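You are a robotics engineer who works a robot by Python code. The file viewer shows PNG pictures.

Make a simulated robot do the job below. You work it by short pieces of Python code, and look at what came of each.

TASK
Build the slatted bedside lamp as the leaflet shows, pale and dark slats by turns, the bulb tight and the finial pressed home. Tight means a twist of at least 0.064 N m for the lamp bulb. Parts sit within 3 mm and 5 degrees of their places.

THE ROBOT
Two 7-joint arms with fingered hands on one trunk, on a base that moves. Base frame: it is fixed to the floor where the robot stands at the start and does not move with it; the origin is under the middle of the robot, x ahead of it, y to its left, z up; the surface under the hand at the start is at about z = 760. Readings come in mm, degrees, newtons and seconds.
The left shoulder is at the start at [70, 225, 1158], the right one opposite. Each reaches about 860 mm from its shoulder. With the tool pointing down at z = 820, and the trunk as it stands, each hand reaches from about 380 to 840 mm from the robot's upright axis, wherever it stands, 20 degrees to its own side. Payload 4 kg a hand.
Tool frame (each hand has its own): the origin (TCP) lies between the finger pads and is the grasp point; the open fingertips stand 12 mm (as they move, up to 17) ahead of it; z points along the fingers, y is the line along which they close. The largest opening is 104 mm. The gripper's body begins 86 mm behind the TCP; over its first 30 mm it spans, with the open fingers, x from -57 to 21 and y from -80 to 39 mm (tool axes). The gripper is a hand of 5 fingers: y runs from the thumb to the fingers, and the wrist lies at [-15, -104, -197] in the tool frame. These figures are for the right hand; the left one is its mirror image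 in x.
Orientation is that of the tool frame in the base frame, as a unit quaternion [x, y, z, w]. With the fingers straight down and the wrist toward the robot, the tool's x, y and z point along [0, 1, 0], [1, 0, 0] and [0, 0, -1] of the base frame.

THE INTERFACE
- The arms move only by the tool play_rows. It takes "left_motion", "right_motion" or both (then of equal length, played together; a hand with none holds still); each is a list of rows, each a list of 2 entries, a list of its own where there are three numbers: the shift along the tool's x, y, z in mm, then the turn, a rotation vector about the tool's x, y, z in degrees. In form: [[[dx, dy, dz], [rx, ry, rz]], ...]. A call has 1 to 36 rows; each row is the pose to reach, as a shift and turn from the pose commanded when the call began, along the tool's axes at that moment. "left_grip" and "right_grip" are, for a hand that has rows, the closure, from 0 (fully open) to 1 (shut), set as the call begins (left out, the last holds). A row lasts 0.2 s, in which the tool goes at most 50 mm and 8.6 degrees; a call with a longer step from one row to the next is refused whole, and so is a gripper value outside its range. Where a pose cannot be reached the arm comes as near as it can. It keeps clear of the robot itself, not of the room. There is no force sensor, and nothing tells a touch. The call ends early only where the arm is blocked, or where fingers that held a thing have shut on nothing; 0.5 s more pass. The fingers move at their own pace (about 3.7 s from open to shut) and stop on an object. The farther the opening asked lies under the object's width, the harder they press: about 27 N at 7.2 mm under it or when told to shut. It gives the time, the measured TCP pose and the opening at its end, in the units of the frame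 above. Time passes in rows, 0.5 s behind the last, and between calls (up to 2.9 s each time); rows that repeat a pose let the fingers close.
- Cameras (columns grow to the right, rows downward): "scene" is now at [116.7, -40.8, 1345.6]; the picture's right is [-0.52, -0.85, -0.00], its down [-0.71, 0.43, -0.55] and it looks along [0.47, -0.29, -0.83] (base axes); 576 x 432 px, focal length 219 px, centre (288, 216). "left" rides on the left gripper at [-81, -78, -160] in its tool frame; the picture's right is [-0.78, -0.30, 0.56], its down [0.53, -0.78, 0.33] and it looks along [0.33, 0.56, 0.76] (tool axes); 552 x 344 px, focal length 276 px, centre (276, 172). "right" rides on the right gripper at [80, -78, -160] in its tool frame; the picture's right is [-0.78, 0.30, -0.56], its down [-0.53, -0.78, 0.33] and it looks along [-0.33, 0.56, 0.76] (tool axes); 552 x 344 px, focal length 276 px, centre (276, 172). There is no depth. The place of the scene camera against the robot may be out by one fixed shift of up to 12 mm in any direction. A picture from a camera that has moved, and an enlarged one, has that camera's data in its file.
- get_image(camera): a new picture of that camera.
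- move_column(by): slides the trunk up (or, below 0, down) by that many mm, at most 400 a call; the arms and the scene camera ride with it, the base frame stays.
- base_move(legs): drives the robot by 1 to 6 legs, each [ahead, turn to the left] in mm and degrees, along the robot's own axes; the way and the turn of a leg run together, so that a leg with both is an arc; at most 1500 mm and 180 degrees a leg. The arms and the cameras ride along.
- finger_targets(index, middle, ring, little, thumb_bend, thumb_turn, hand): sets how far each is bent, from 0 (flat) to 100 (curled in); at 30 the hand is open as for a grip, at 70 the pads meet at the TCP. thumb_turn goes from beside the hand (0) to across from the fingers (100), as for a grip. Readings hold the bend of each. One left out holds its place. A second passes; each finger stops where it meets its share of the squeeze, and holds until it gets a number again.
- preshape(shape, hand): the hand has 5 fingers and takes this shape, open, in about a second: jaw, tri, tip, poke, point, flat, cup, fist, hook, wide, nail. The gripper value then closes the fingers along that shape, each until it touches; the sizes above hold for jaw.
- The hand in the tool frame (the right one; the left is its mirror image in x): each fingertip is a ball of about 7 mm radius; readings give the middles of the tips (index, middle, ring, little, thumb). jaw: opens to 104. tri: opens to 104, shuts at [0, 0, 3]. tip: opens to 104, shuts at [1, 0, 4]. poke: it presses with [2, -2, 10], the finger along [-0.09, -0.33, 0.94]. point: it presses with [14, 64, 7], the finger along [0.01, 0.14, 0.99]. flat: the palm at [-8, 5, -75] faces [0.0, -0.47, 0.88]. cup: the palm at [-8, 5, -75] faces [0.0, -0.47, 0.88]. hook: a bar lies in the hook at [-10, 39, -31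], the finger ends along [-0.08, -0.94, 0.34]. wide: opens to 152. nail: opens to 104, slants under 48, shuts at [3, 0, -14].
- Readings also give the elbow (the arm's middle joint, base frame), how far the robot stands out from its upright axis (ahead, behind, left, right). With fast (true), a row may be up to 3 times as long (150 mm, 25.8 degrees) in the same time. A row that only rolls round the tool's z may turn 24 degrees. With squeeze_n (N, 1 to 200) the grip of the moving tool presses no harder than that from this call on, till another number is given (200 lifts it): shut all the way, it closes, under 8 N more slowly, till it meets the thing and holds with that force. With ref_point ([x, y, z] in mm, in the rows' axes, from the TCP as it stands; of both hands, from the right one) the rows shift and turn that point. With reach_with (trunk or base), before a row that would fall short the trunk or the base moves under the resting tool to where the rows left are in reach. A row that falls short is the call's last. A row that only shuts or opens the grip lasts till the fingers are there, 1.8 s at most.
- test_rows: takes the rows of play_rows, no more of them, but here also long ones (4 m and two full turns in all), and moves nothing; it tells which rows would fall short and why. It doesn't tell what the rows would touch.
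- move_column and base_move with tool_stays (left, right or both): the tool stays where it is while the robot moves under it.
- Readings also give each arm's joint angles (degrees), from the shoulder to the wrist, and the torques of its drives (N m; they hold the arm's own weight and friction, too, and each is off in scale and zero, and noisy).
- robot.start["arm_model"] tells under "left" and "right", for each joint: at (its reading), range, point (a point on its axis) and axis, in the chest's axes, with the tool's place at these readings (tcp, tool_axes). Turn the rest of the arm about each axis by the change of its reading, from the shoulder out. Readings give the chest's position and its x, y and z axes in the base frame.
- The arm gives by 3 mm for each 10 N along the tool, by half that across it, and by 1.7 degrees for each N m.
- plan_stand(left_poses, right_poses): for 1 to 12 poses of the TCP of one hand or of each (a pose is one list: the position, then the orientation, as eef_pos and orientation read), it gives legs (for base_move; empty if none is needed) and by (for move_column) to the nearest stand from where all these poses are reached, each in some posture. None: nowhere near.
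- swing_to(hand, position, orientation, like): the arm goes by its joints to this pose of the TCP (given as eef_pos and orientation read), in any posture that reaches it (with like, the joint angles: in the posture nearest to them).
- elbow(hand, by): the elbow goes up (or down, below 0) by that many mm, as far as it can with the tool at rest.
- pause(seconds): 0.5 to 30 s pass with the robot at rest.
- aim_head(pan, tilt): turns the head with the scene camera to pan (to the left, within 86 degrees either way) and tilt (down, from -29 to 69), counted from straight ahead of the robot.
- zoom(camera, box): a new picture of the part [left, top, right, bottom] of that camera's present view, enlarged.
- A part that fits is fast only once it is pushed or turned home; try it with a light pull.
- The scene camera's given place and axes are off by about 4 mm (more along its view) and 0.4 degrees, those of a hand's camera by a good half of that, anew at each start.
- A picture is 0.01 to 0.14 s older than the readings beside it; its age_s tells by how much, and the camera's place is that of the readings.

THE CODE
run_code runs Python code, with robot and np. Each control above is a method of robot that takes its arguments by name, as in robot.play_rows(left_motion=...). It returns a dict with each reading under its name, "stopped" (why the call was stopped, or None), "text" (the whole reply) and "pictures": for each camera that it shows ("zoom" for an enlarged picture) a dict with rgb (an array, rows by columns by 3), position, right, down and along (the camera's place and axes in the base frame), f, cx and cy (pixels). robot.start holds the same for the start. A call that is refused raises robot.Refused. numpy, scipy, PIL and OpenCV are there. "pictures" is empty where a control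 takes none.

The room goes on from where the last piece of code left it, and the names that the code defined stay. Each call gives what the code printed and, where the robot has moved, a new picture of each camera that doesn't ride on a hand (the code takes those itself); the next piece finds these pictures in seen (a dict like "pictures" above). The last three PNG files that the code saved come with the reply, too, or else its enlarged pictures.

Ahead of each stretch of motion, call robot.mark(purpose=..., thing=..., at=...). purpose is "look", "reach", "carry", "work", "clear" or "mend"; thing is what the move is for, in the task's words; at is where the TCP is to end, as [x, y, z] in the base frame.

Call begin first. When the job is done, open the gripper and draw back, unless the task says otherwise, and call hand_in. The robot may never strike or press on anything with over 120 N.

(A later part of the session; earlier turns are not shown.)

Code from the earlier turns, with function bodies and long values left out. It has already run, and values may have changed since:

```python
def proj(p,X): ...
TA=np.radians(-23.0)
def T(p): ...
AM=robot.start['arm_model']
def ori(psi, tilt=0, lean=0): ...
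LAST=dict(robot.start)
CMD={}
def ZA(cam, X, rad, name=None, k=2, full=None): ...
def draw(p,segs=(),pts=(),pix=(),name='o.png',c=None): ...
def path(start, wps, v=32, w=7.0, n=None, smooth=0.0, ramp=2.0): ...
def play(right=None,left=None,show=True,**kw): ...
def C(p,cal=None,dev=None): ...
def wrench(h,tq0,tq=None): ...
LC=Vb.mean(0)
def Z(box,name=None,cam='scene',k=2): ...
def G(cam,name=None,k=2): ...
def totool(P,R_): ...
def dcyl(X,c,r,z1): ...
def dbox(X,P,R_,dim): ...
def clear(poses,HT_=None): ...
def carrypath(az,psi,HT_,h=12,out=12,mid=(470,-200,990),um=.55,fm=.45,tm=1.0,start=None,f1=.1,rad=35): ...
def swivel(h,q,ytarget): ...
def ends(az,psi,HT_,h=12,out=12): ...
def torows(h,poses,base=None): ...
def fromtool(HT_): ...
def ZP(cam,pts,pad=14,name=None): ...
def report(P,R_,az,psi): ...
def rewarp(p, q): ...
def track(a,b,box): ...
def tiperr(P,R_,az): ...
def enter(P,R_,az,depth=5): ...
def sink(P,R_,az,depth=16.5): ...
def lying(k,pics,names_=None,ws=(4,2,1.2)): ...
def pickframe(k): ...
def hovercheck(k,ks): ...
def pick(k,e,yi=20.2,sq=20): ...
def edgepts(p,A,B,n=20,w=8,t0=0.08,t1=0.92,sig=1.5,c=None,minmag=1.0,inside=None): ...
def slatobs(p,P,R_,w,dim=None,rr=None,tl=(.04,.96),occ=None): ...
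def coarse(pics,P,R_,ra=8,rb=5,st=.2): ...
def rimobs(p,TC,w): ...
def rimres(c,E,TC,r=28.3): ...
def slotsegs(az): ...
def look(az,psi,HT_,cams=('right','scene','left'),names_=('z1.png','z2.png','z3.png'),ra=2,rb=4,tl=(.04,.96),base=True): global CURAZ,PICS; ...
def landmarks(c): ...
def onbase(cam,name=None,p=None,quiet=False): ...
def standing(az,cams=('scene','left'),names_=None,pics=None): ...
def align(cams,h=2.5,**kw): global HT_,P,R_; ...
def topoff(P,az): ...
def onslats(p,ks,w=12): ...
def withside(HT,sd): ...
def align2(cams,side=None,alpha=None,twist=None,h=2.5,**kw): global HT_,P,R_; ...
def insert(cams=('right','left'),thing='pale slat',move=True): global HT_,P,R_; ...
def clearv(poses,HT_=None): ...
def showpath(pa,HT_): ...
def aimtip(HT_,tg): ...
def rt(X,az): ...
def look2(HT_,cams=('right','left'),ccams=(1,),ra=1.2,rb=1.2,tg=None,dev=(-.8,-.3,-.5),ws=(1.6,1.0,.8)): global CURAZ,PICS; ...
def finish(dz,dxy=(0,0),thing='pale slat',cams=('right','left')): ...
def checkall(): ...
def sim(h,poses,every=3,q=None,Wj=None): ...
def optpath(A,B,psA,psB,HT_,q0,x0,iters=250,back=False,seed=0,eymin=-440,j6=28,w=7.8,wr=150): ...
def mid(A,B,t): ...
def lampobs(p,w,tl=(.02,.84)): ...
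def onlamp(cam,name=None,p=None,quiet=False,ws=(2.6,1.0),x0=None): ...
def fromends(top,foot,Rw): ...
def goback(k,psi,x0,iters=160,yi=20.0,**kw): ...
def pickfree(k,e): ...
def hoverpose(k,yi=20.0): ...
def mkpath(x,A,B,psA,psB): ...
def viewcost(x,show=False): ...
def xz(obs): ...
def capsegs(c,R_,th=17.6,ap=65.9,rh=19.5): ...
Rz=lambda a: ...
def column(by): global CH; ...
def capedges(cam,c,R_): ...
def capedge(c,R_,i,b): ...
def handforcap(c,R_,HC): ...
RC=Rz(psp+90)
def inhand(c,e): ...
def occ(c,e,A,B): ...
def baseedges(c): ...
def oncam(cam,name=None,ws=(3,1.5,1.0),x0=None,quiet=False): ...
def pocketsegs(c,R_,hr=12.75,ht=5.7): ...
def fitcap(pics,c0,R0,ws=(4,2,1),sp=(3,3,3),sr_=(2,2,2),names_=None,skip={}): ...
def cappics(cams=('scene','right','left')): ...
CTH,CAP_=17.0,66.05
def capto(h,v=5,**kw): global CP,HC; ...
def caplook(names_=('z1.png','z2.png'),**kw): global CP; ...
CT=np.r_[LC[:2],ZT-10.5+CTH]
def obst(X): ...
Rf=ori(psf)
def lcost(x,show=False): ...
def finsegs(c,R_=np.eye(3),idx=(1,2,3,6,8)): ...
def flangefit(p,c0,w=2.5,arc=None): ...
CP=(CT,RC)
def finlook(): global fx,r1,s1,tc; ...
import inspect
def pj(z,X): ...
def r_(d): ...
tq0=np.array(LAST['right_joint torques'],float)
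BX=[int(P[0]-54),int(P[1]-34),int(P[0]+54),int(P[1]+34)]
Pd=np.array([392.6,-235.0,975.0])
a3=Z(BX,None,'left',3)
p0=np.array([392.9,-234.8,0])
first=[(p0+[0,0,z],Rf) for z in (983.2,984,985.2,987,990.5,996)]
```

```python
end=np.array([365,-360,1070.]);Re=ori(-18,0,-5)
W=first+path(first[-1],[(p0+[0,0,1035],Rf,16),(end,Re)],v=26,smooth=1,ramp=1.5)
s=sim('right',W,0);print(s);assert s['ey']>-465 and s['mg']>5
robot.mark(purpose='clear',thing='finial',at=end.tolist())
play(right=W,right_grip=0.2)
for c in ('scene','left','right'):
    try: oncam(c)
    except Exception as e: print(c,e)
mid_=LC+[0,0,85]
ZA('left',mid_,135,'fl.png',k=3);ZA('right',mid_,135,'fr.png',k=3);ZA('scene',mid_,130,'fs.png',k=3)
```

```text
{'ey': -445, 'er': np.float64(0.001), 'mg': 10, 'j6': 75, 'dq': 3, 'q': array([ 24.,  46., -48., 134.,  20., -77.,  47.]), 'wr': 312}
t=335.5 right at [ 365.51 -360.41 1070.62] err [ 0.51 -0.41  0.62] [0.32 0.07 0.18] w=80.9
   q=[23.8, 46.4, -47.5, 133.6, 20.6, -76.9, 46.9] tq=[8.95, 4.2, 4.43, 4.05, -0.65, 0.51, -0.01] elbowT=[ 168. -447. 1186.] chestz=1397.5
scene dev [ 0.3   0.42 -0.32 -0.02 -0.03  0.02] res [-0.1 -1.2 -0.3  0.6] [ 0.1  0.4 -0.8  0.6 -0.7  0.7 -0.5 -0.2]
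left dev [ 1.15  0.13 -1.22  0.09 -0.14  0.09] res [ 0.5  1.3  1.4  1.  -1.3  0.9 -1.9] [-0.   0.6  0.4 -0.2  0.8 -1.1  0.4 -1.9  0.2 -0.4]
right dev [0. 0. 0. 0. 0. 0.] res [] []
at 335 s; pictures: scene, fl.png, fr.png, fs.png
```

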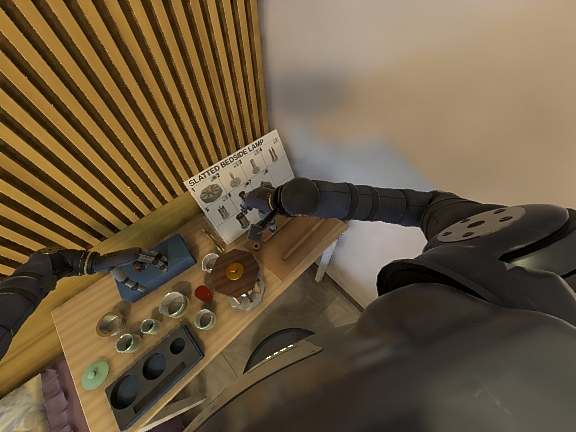

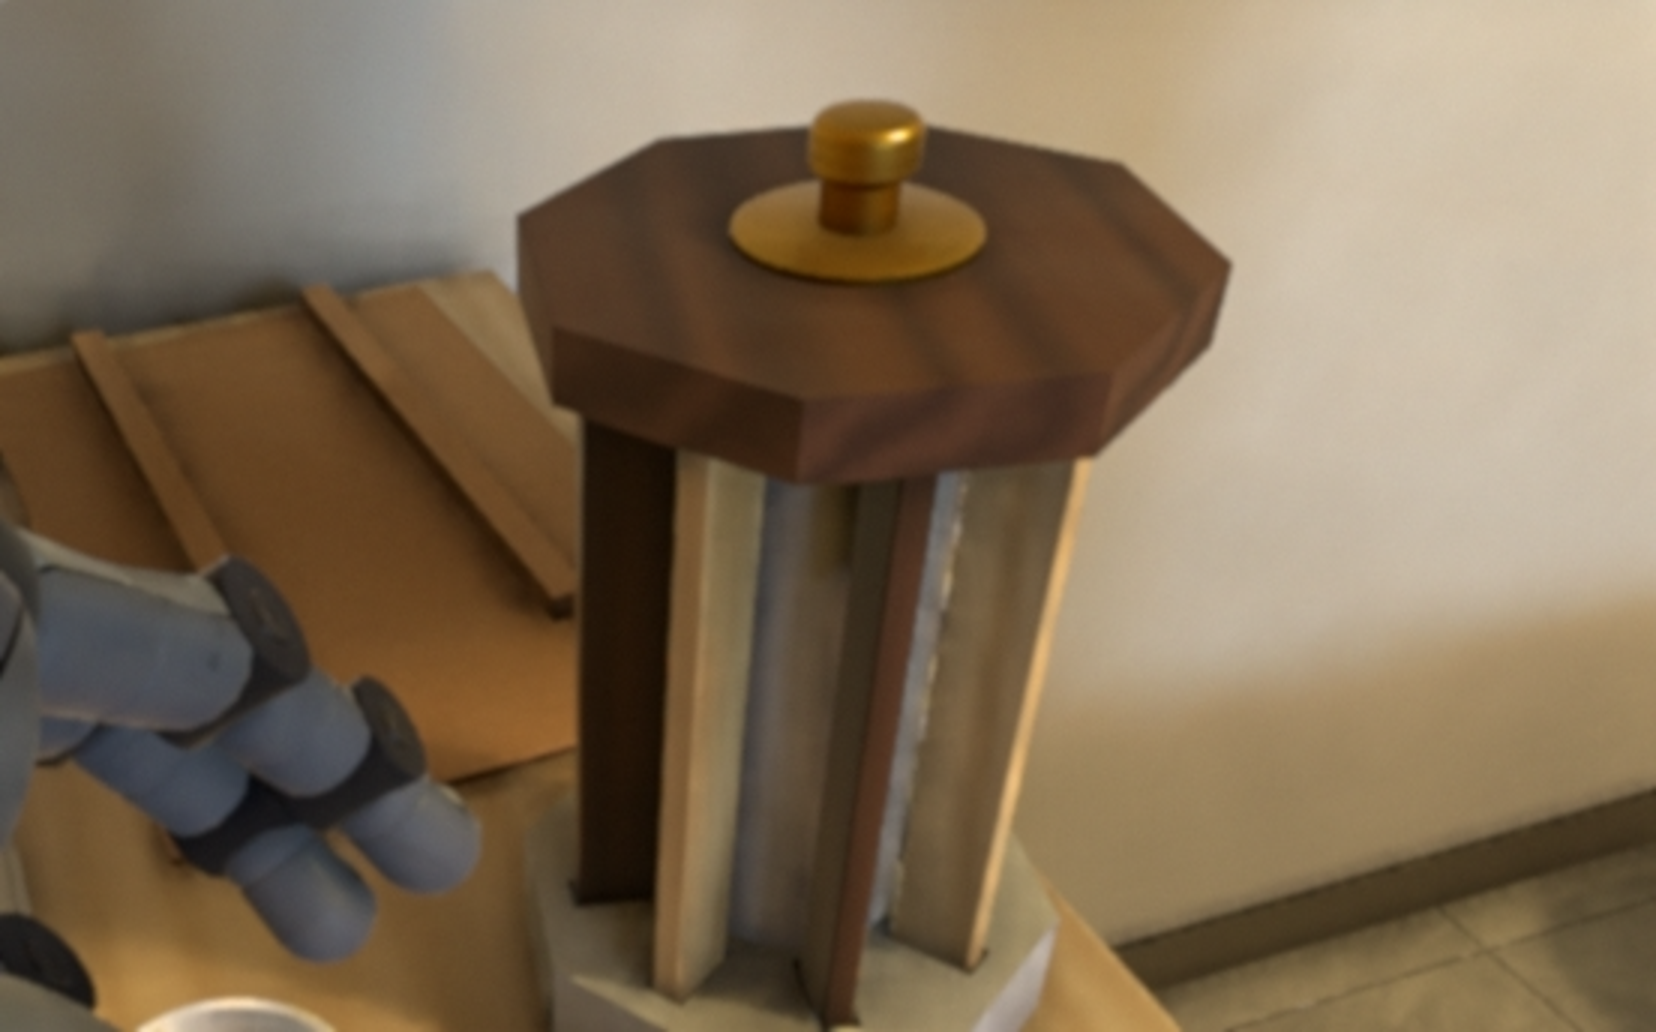

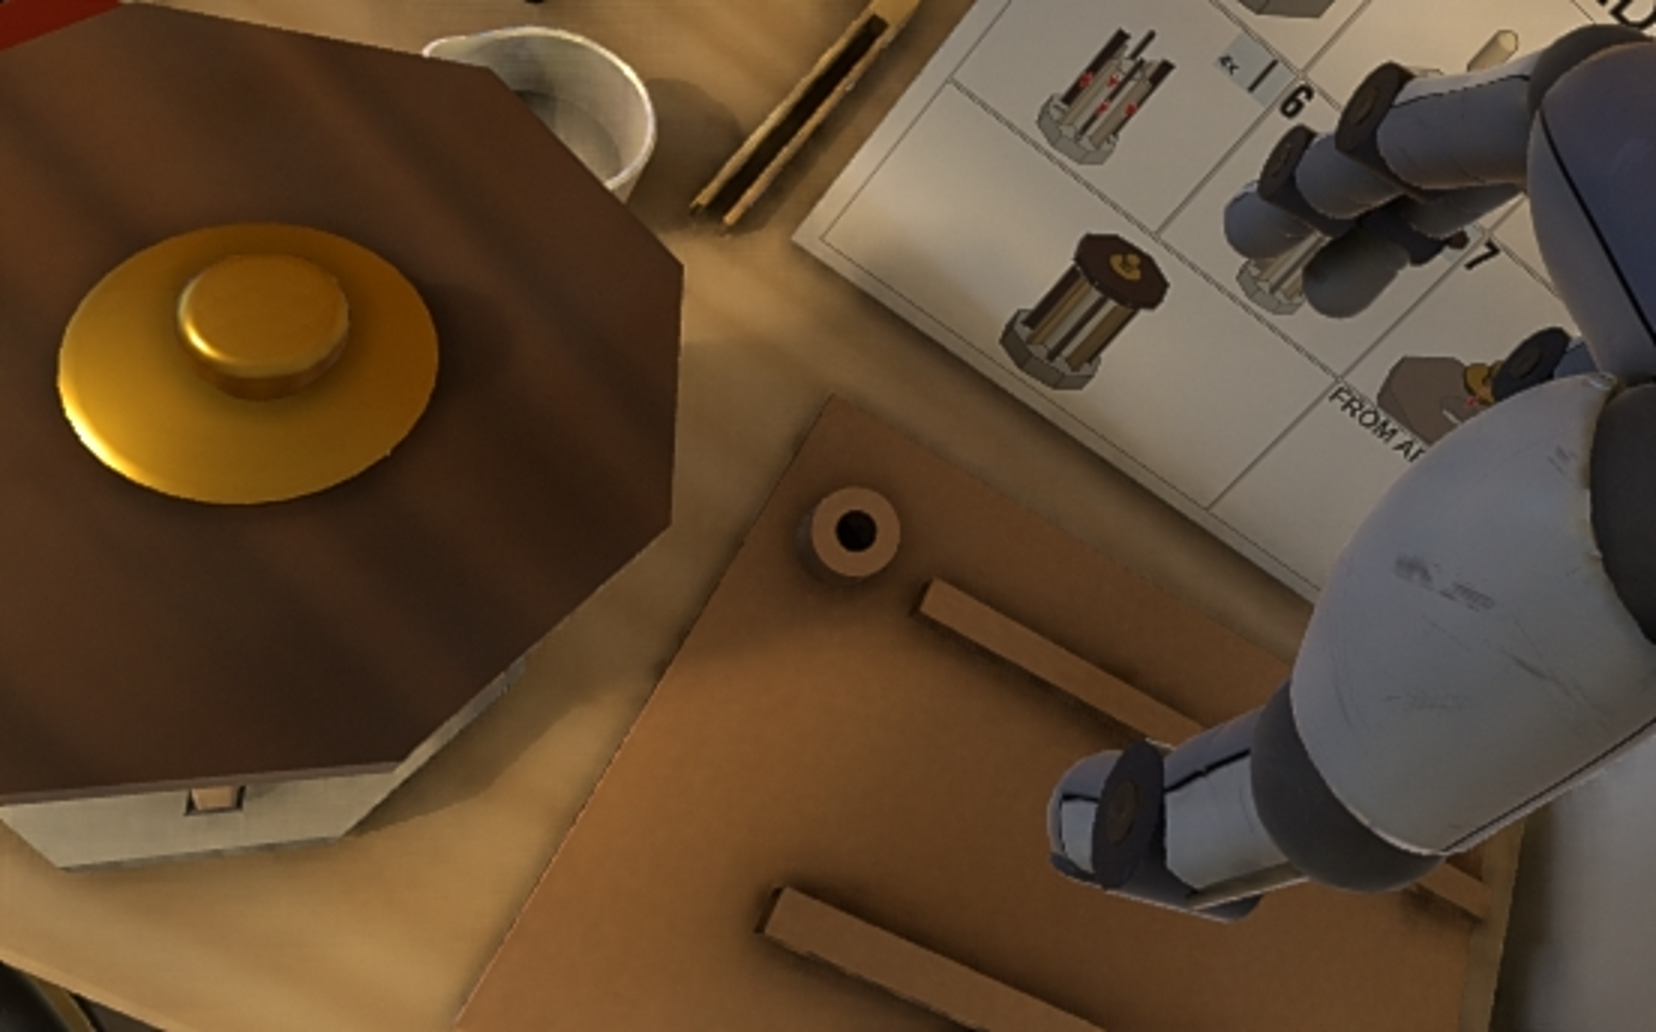

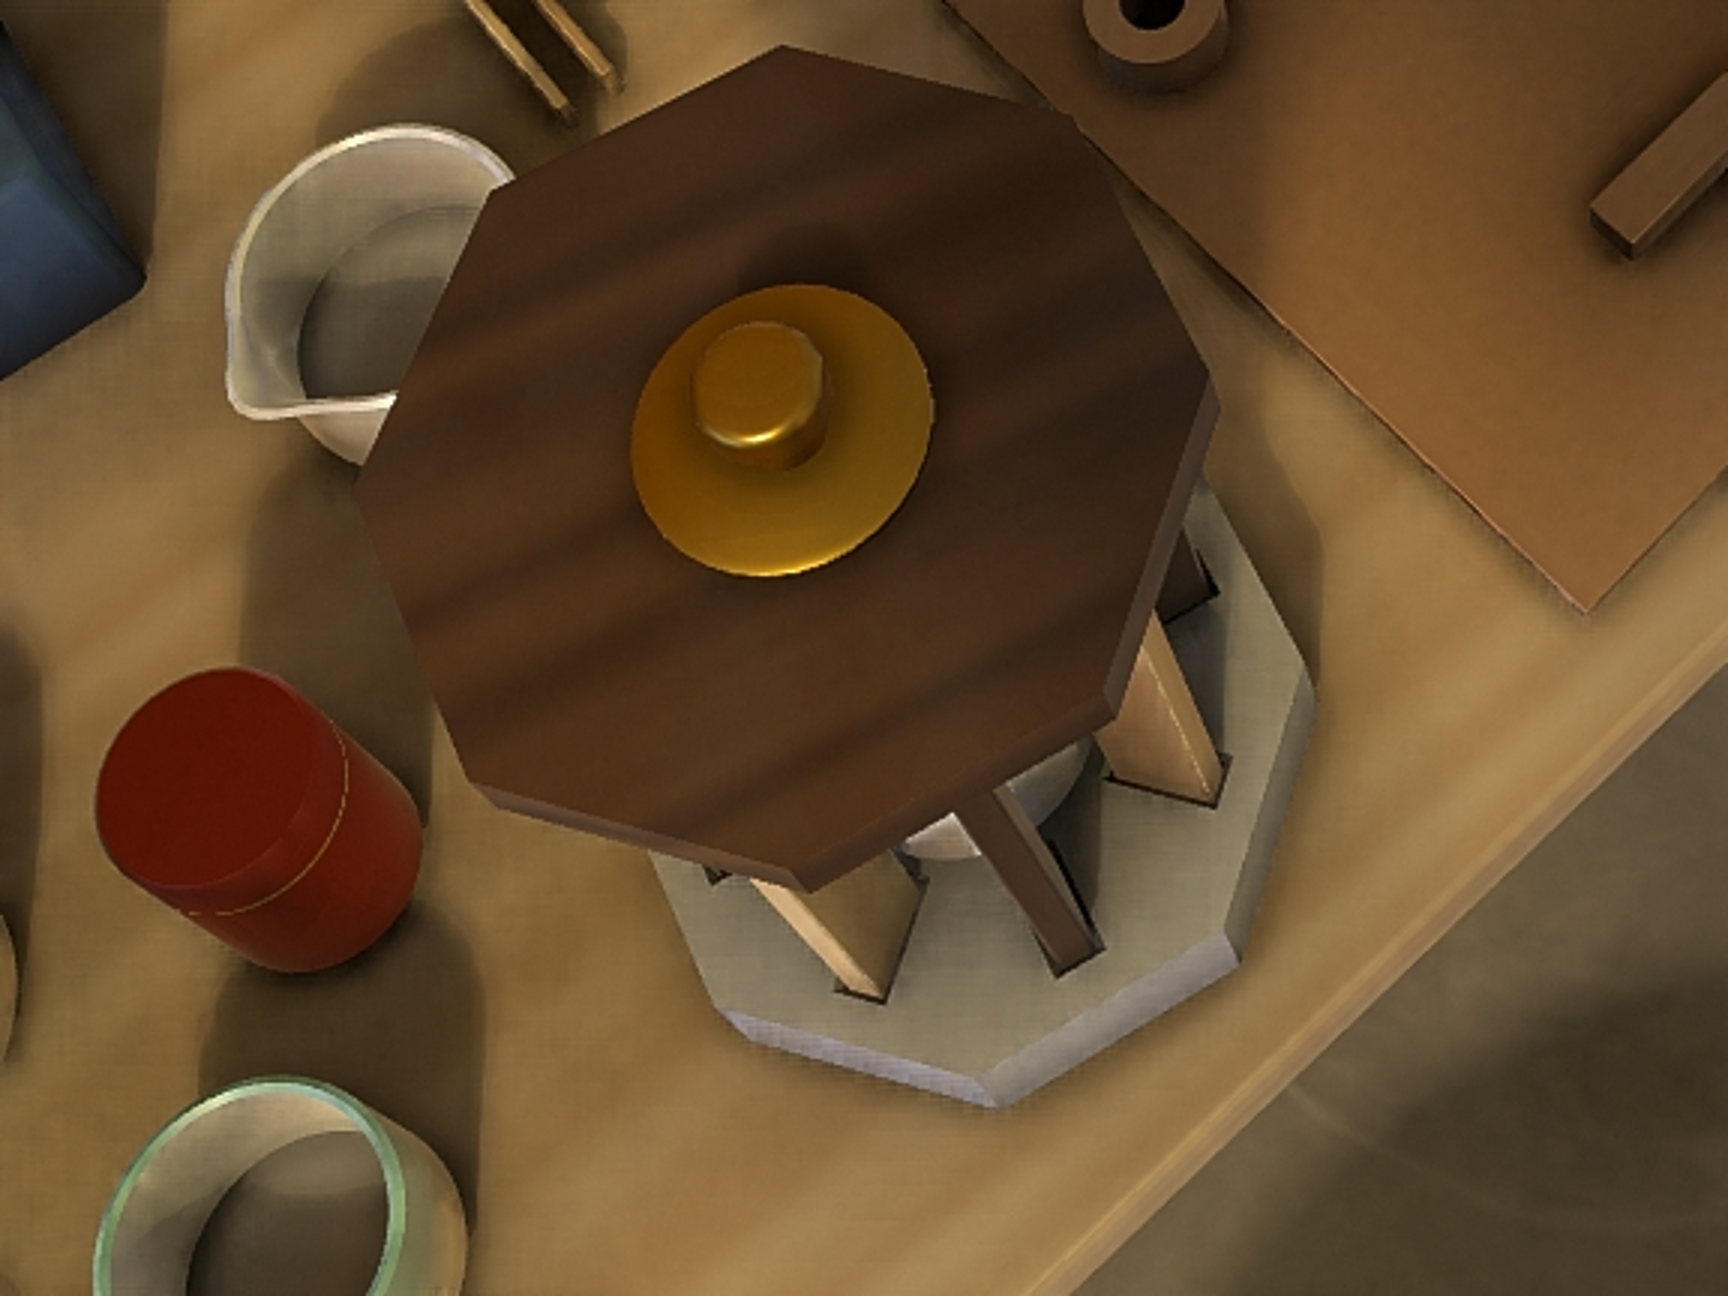

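```python
CP2=fitcap(cappics(('scene','left')),*CP,names_=(None,None))
print('LC',LC,'CT before',CT,'now',CP2[0])
a4=Z(BX,None,'left',3);draw(a4,finsegs(CP2[0],CP2[1],idx=(2,3,8))+capsegs(CP2[0],CP2[1],CTH,CAP_),name='a1.png')
# table from above, start against now
import cv2
from PIL import Image
def top(p,z=LC[2]-33,s=1.2):
    c=C(p);X,Y=np.meshgrid(np.arange(950,300,-1/s),np.arange(600,-600,-1/s),indexing='ij')
    P=np.stack([X*np.cos(TA)-Y*np.sin(TA),X*np.sin(TA)+Y*np.cos(TA),np.full_like(X,z)],-1)
    U=proj(c,P.reshape(-1,3)).reshape(*X.shape,2).astype(np.float32)
    return cv2.remap(np.ascontiguousarray(p['rgb']),U[...,0],U[...,1],cv2.INTER_CUBIC)
try:
    p0_=dict(robot.start['pictures']['scene']);p0_.setdefault('cam','scene')
    Image.fromarray(np.vstack([top(p0_),top(G('scene',k=1))])).save('cmp.png')
except Exception as e:
    print(repr(e));Image.fromarray(robot.start['pictures']['scene']['rgb']).resize((1728,1296),Image.BICUBIC).save('cmp.png')
Z([40,120,360,432],'tab.png','scene',3)
```

```text
cap change [-0.14  0.29  0.59  0.01 -0.09 -0.18] sd [0.06 0.06 0.06 0.08 0.07 0.2 ]
   [('s', 0, 0, 24, 0.0), ('s', 1, 1, 22, -0.2), ('s', 2, 1, 23, -0.2), ('s', 3, 1, 23, 0.0), ('s', 4, 0, 22, 0.1), ('s', 5, 0, 24, 0.2), ('s', 6, 0, 23, 0.2), ('s', 7, 0, 23, 0.1), ('s', 1, 0, 24, -0.1), ('s', 2, 0, 15, 0.6), ('s', 3, 0, 24, -0.0), ('l', 0, 1, 23, 0.1), ('l', 1, 1, 24, 0.1), ('l', 2, 0, 24, 0.2), ('l', 3, 0, 22, 0.1), ('l', 4, 0, 18, -0.2), ('l', 5, 0, 24, -0.2), ('l', 6, 1, 24, -0.3), ('l', 7, 1, 23, -0.0), ('l', 0, 0, 24, 0.0), ('l', 1, 0, 21, 0.2), ('l', 7, 0, 24, -0.0)]
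   off axis [-0.14  0.29] underside above slat tops -9.91 rot [ 0.01 -0.09 -0.18]
LC [ 391.86 -231.98  792.63] CT before [ 391.86 -231.98  967.33] now [ 391.72 -231.7   967.92]
at 335 s; pictures: a1.png, cmp.png, tab.png
```

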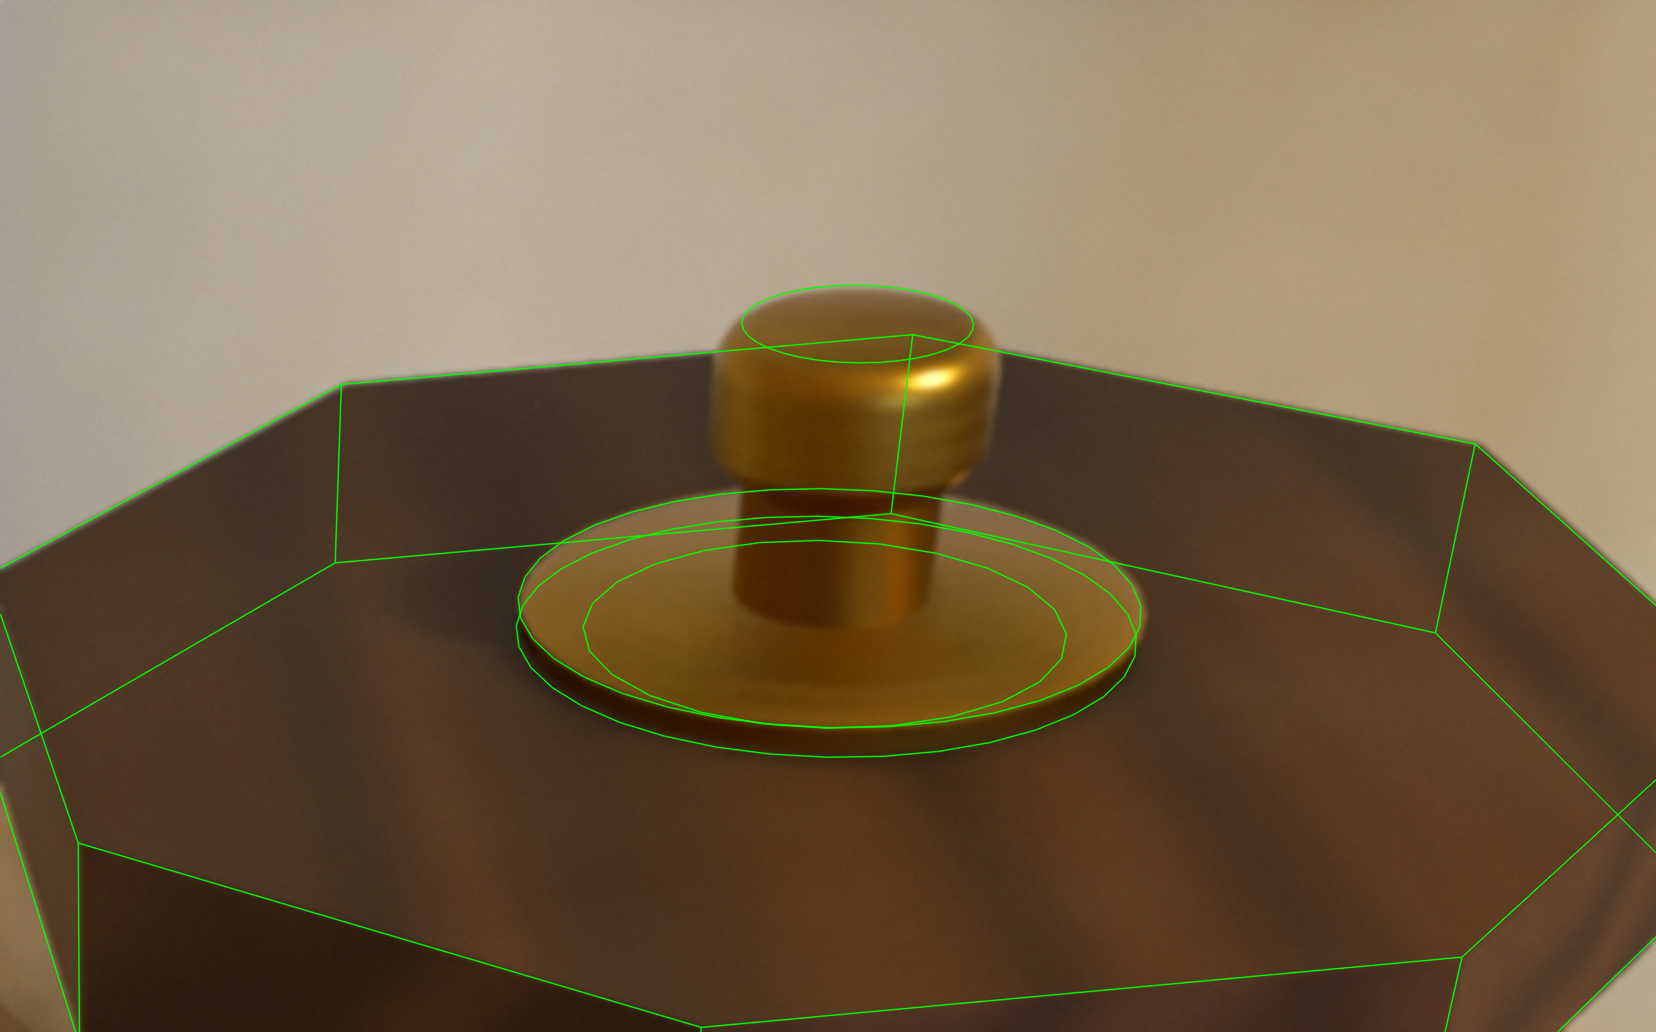

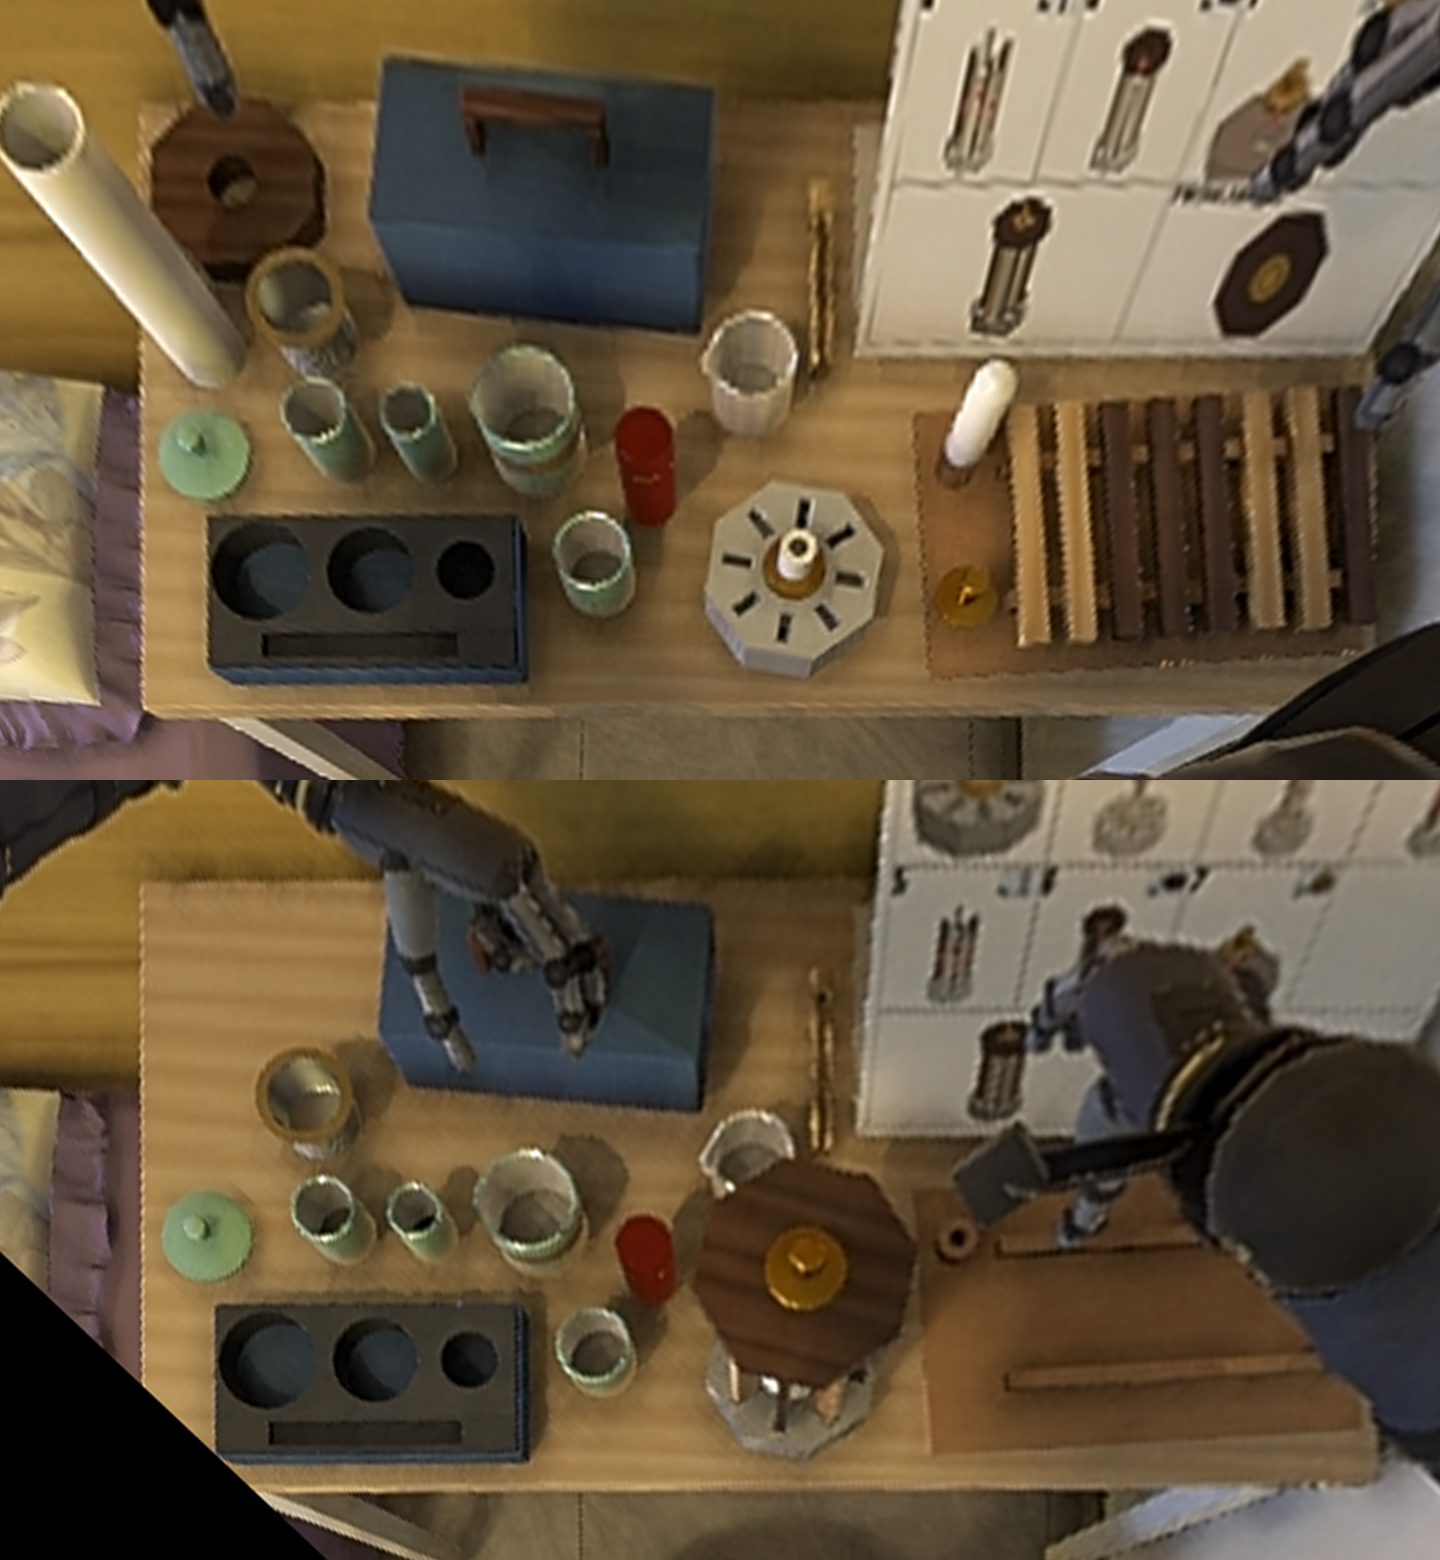

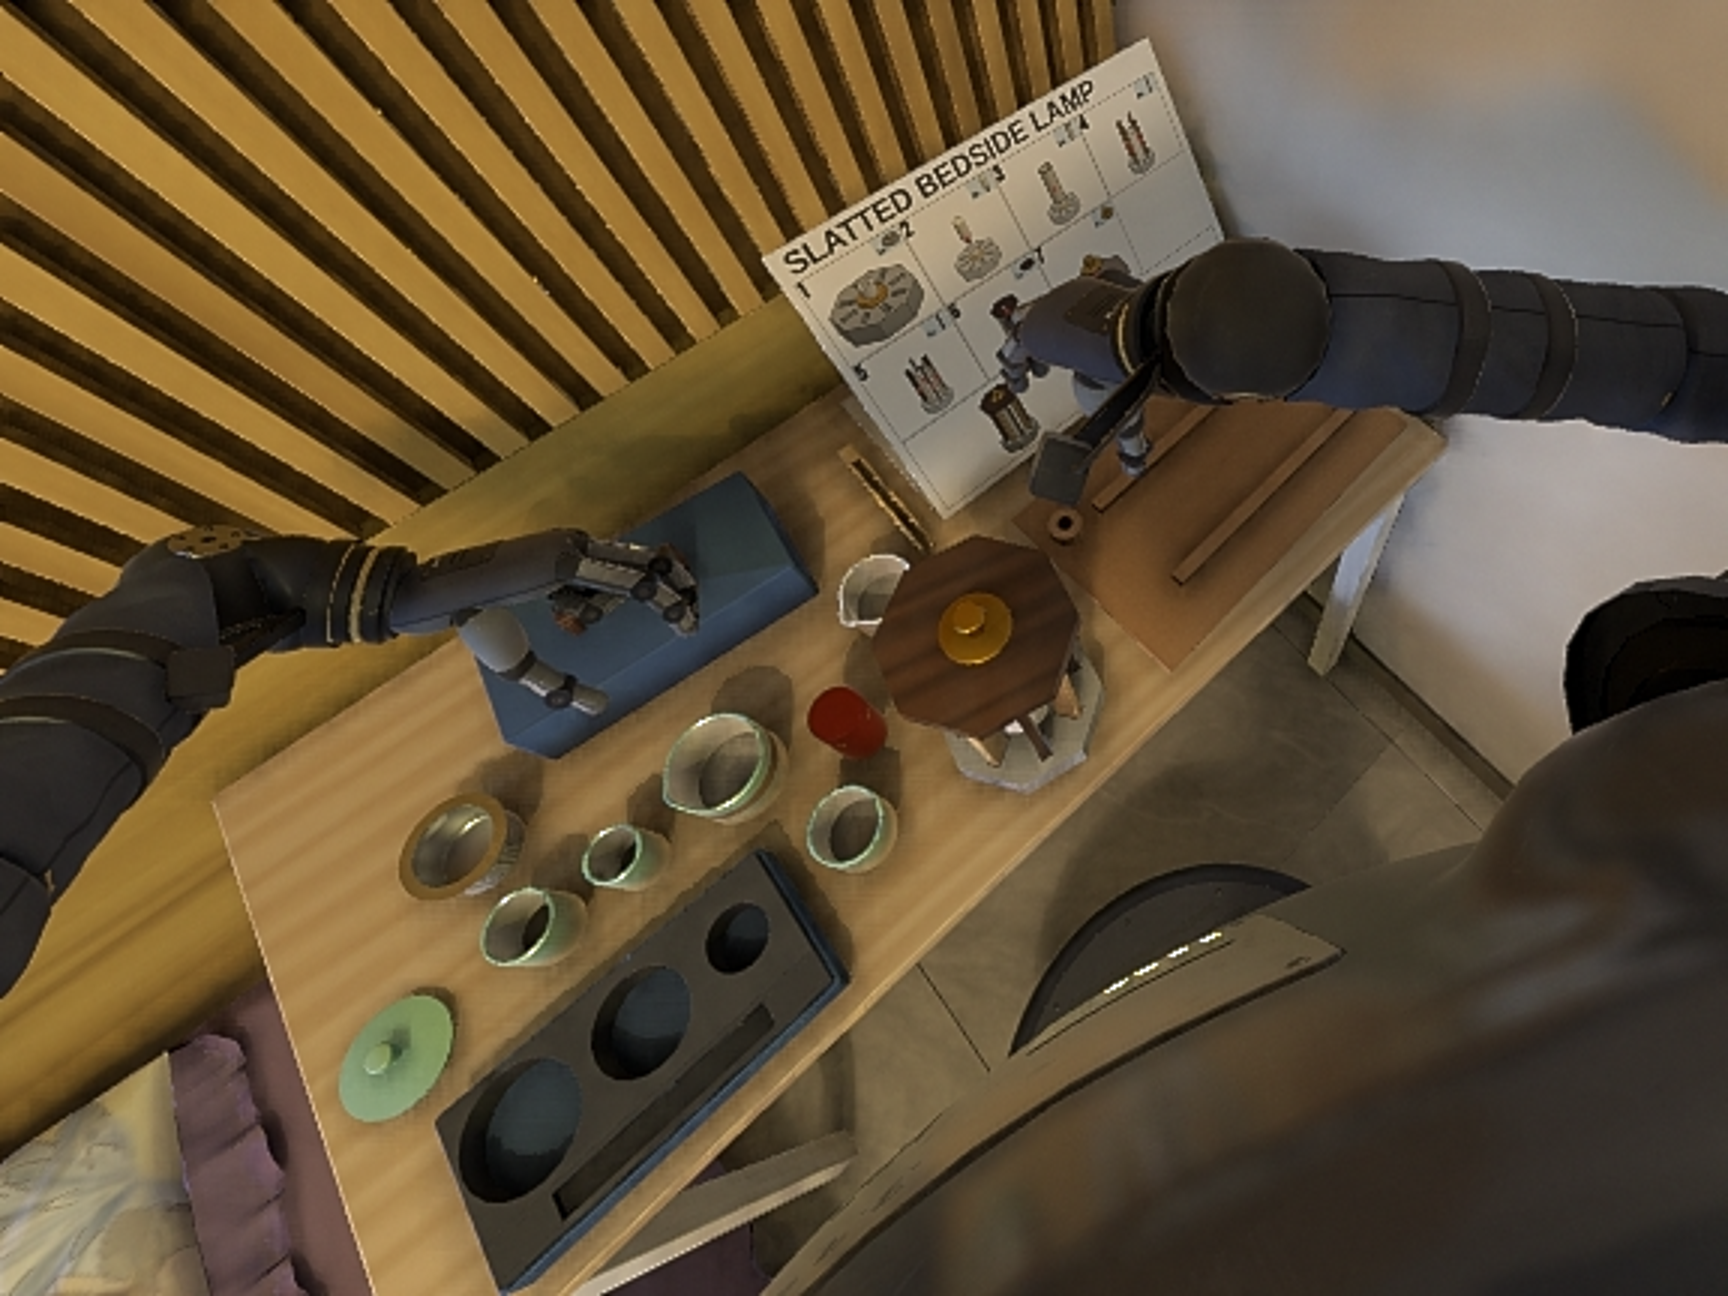

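Request:
hand_in()

```text
Handed in.
```

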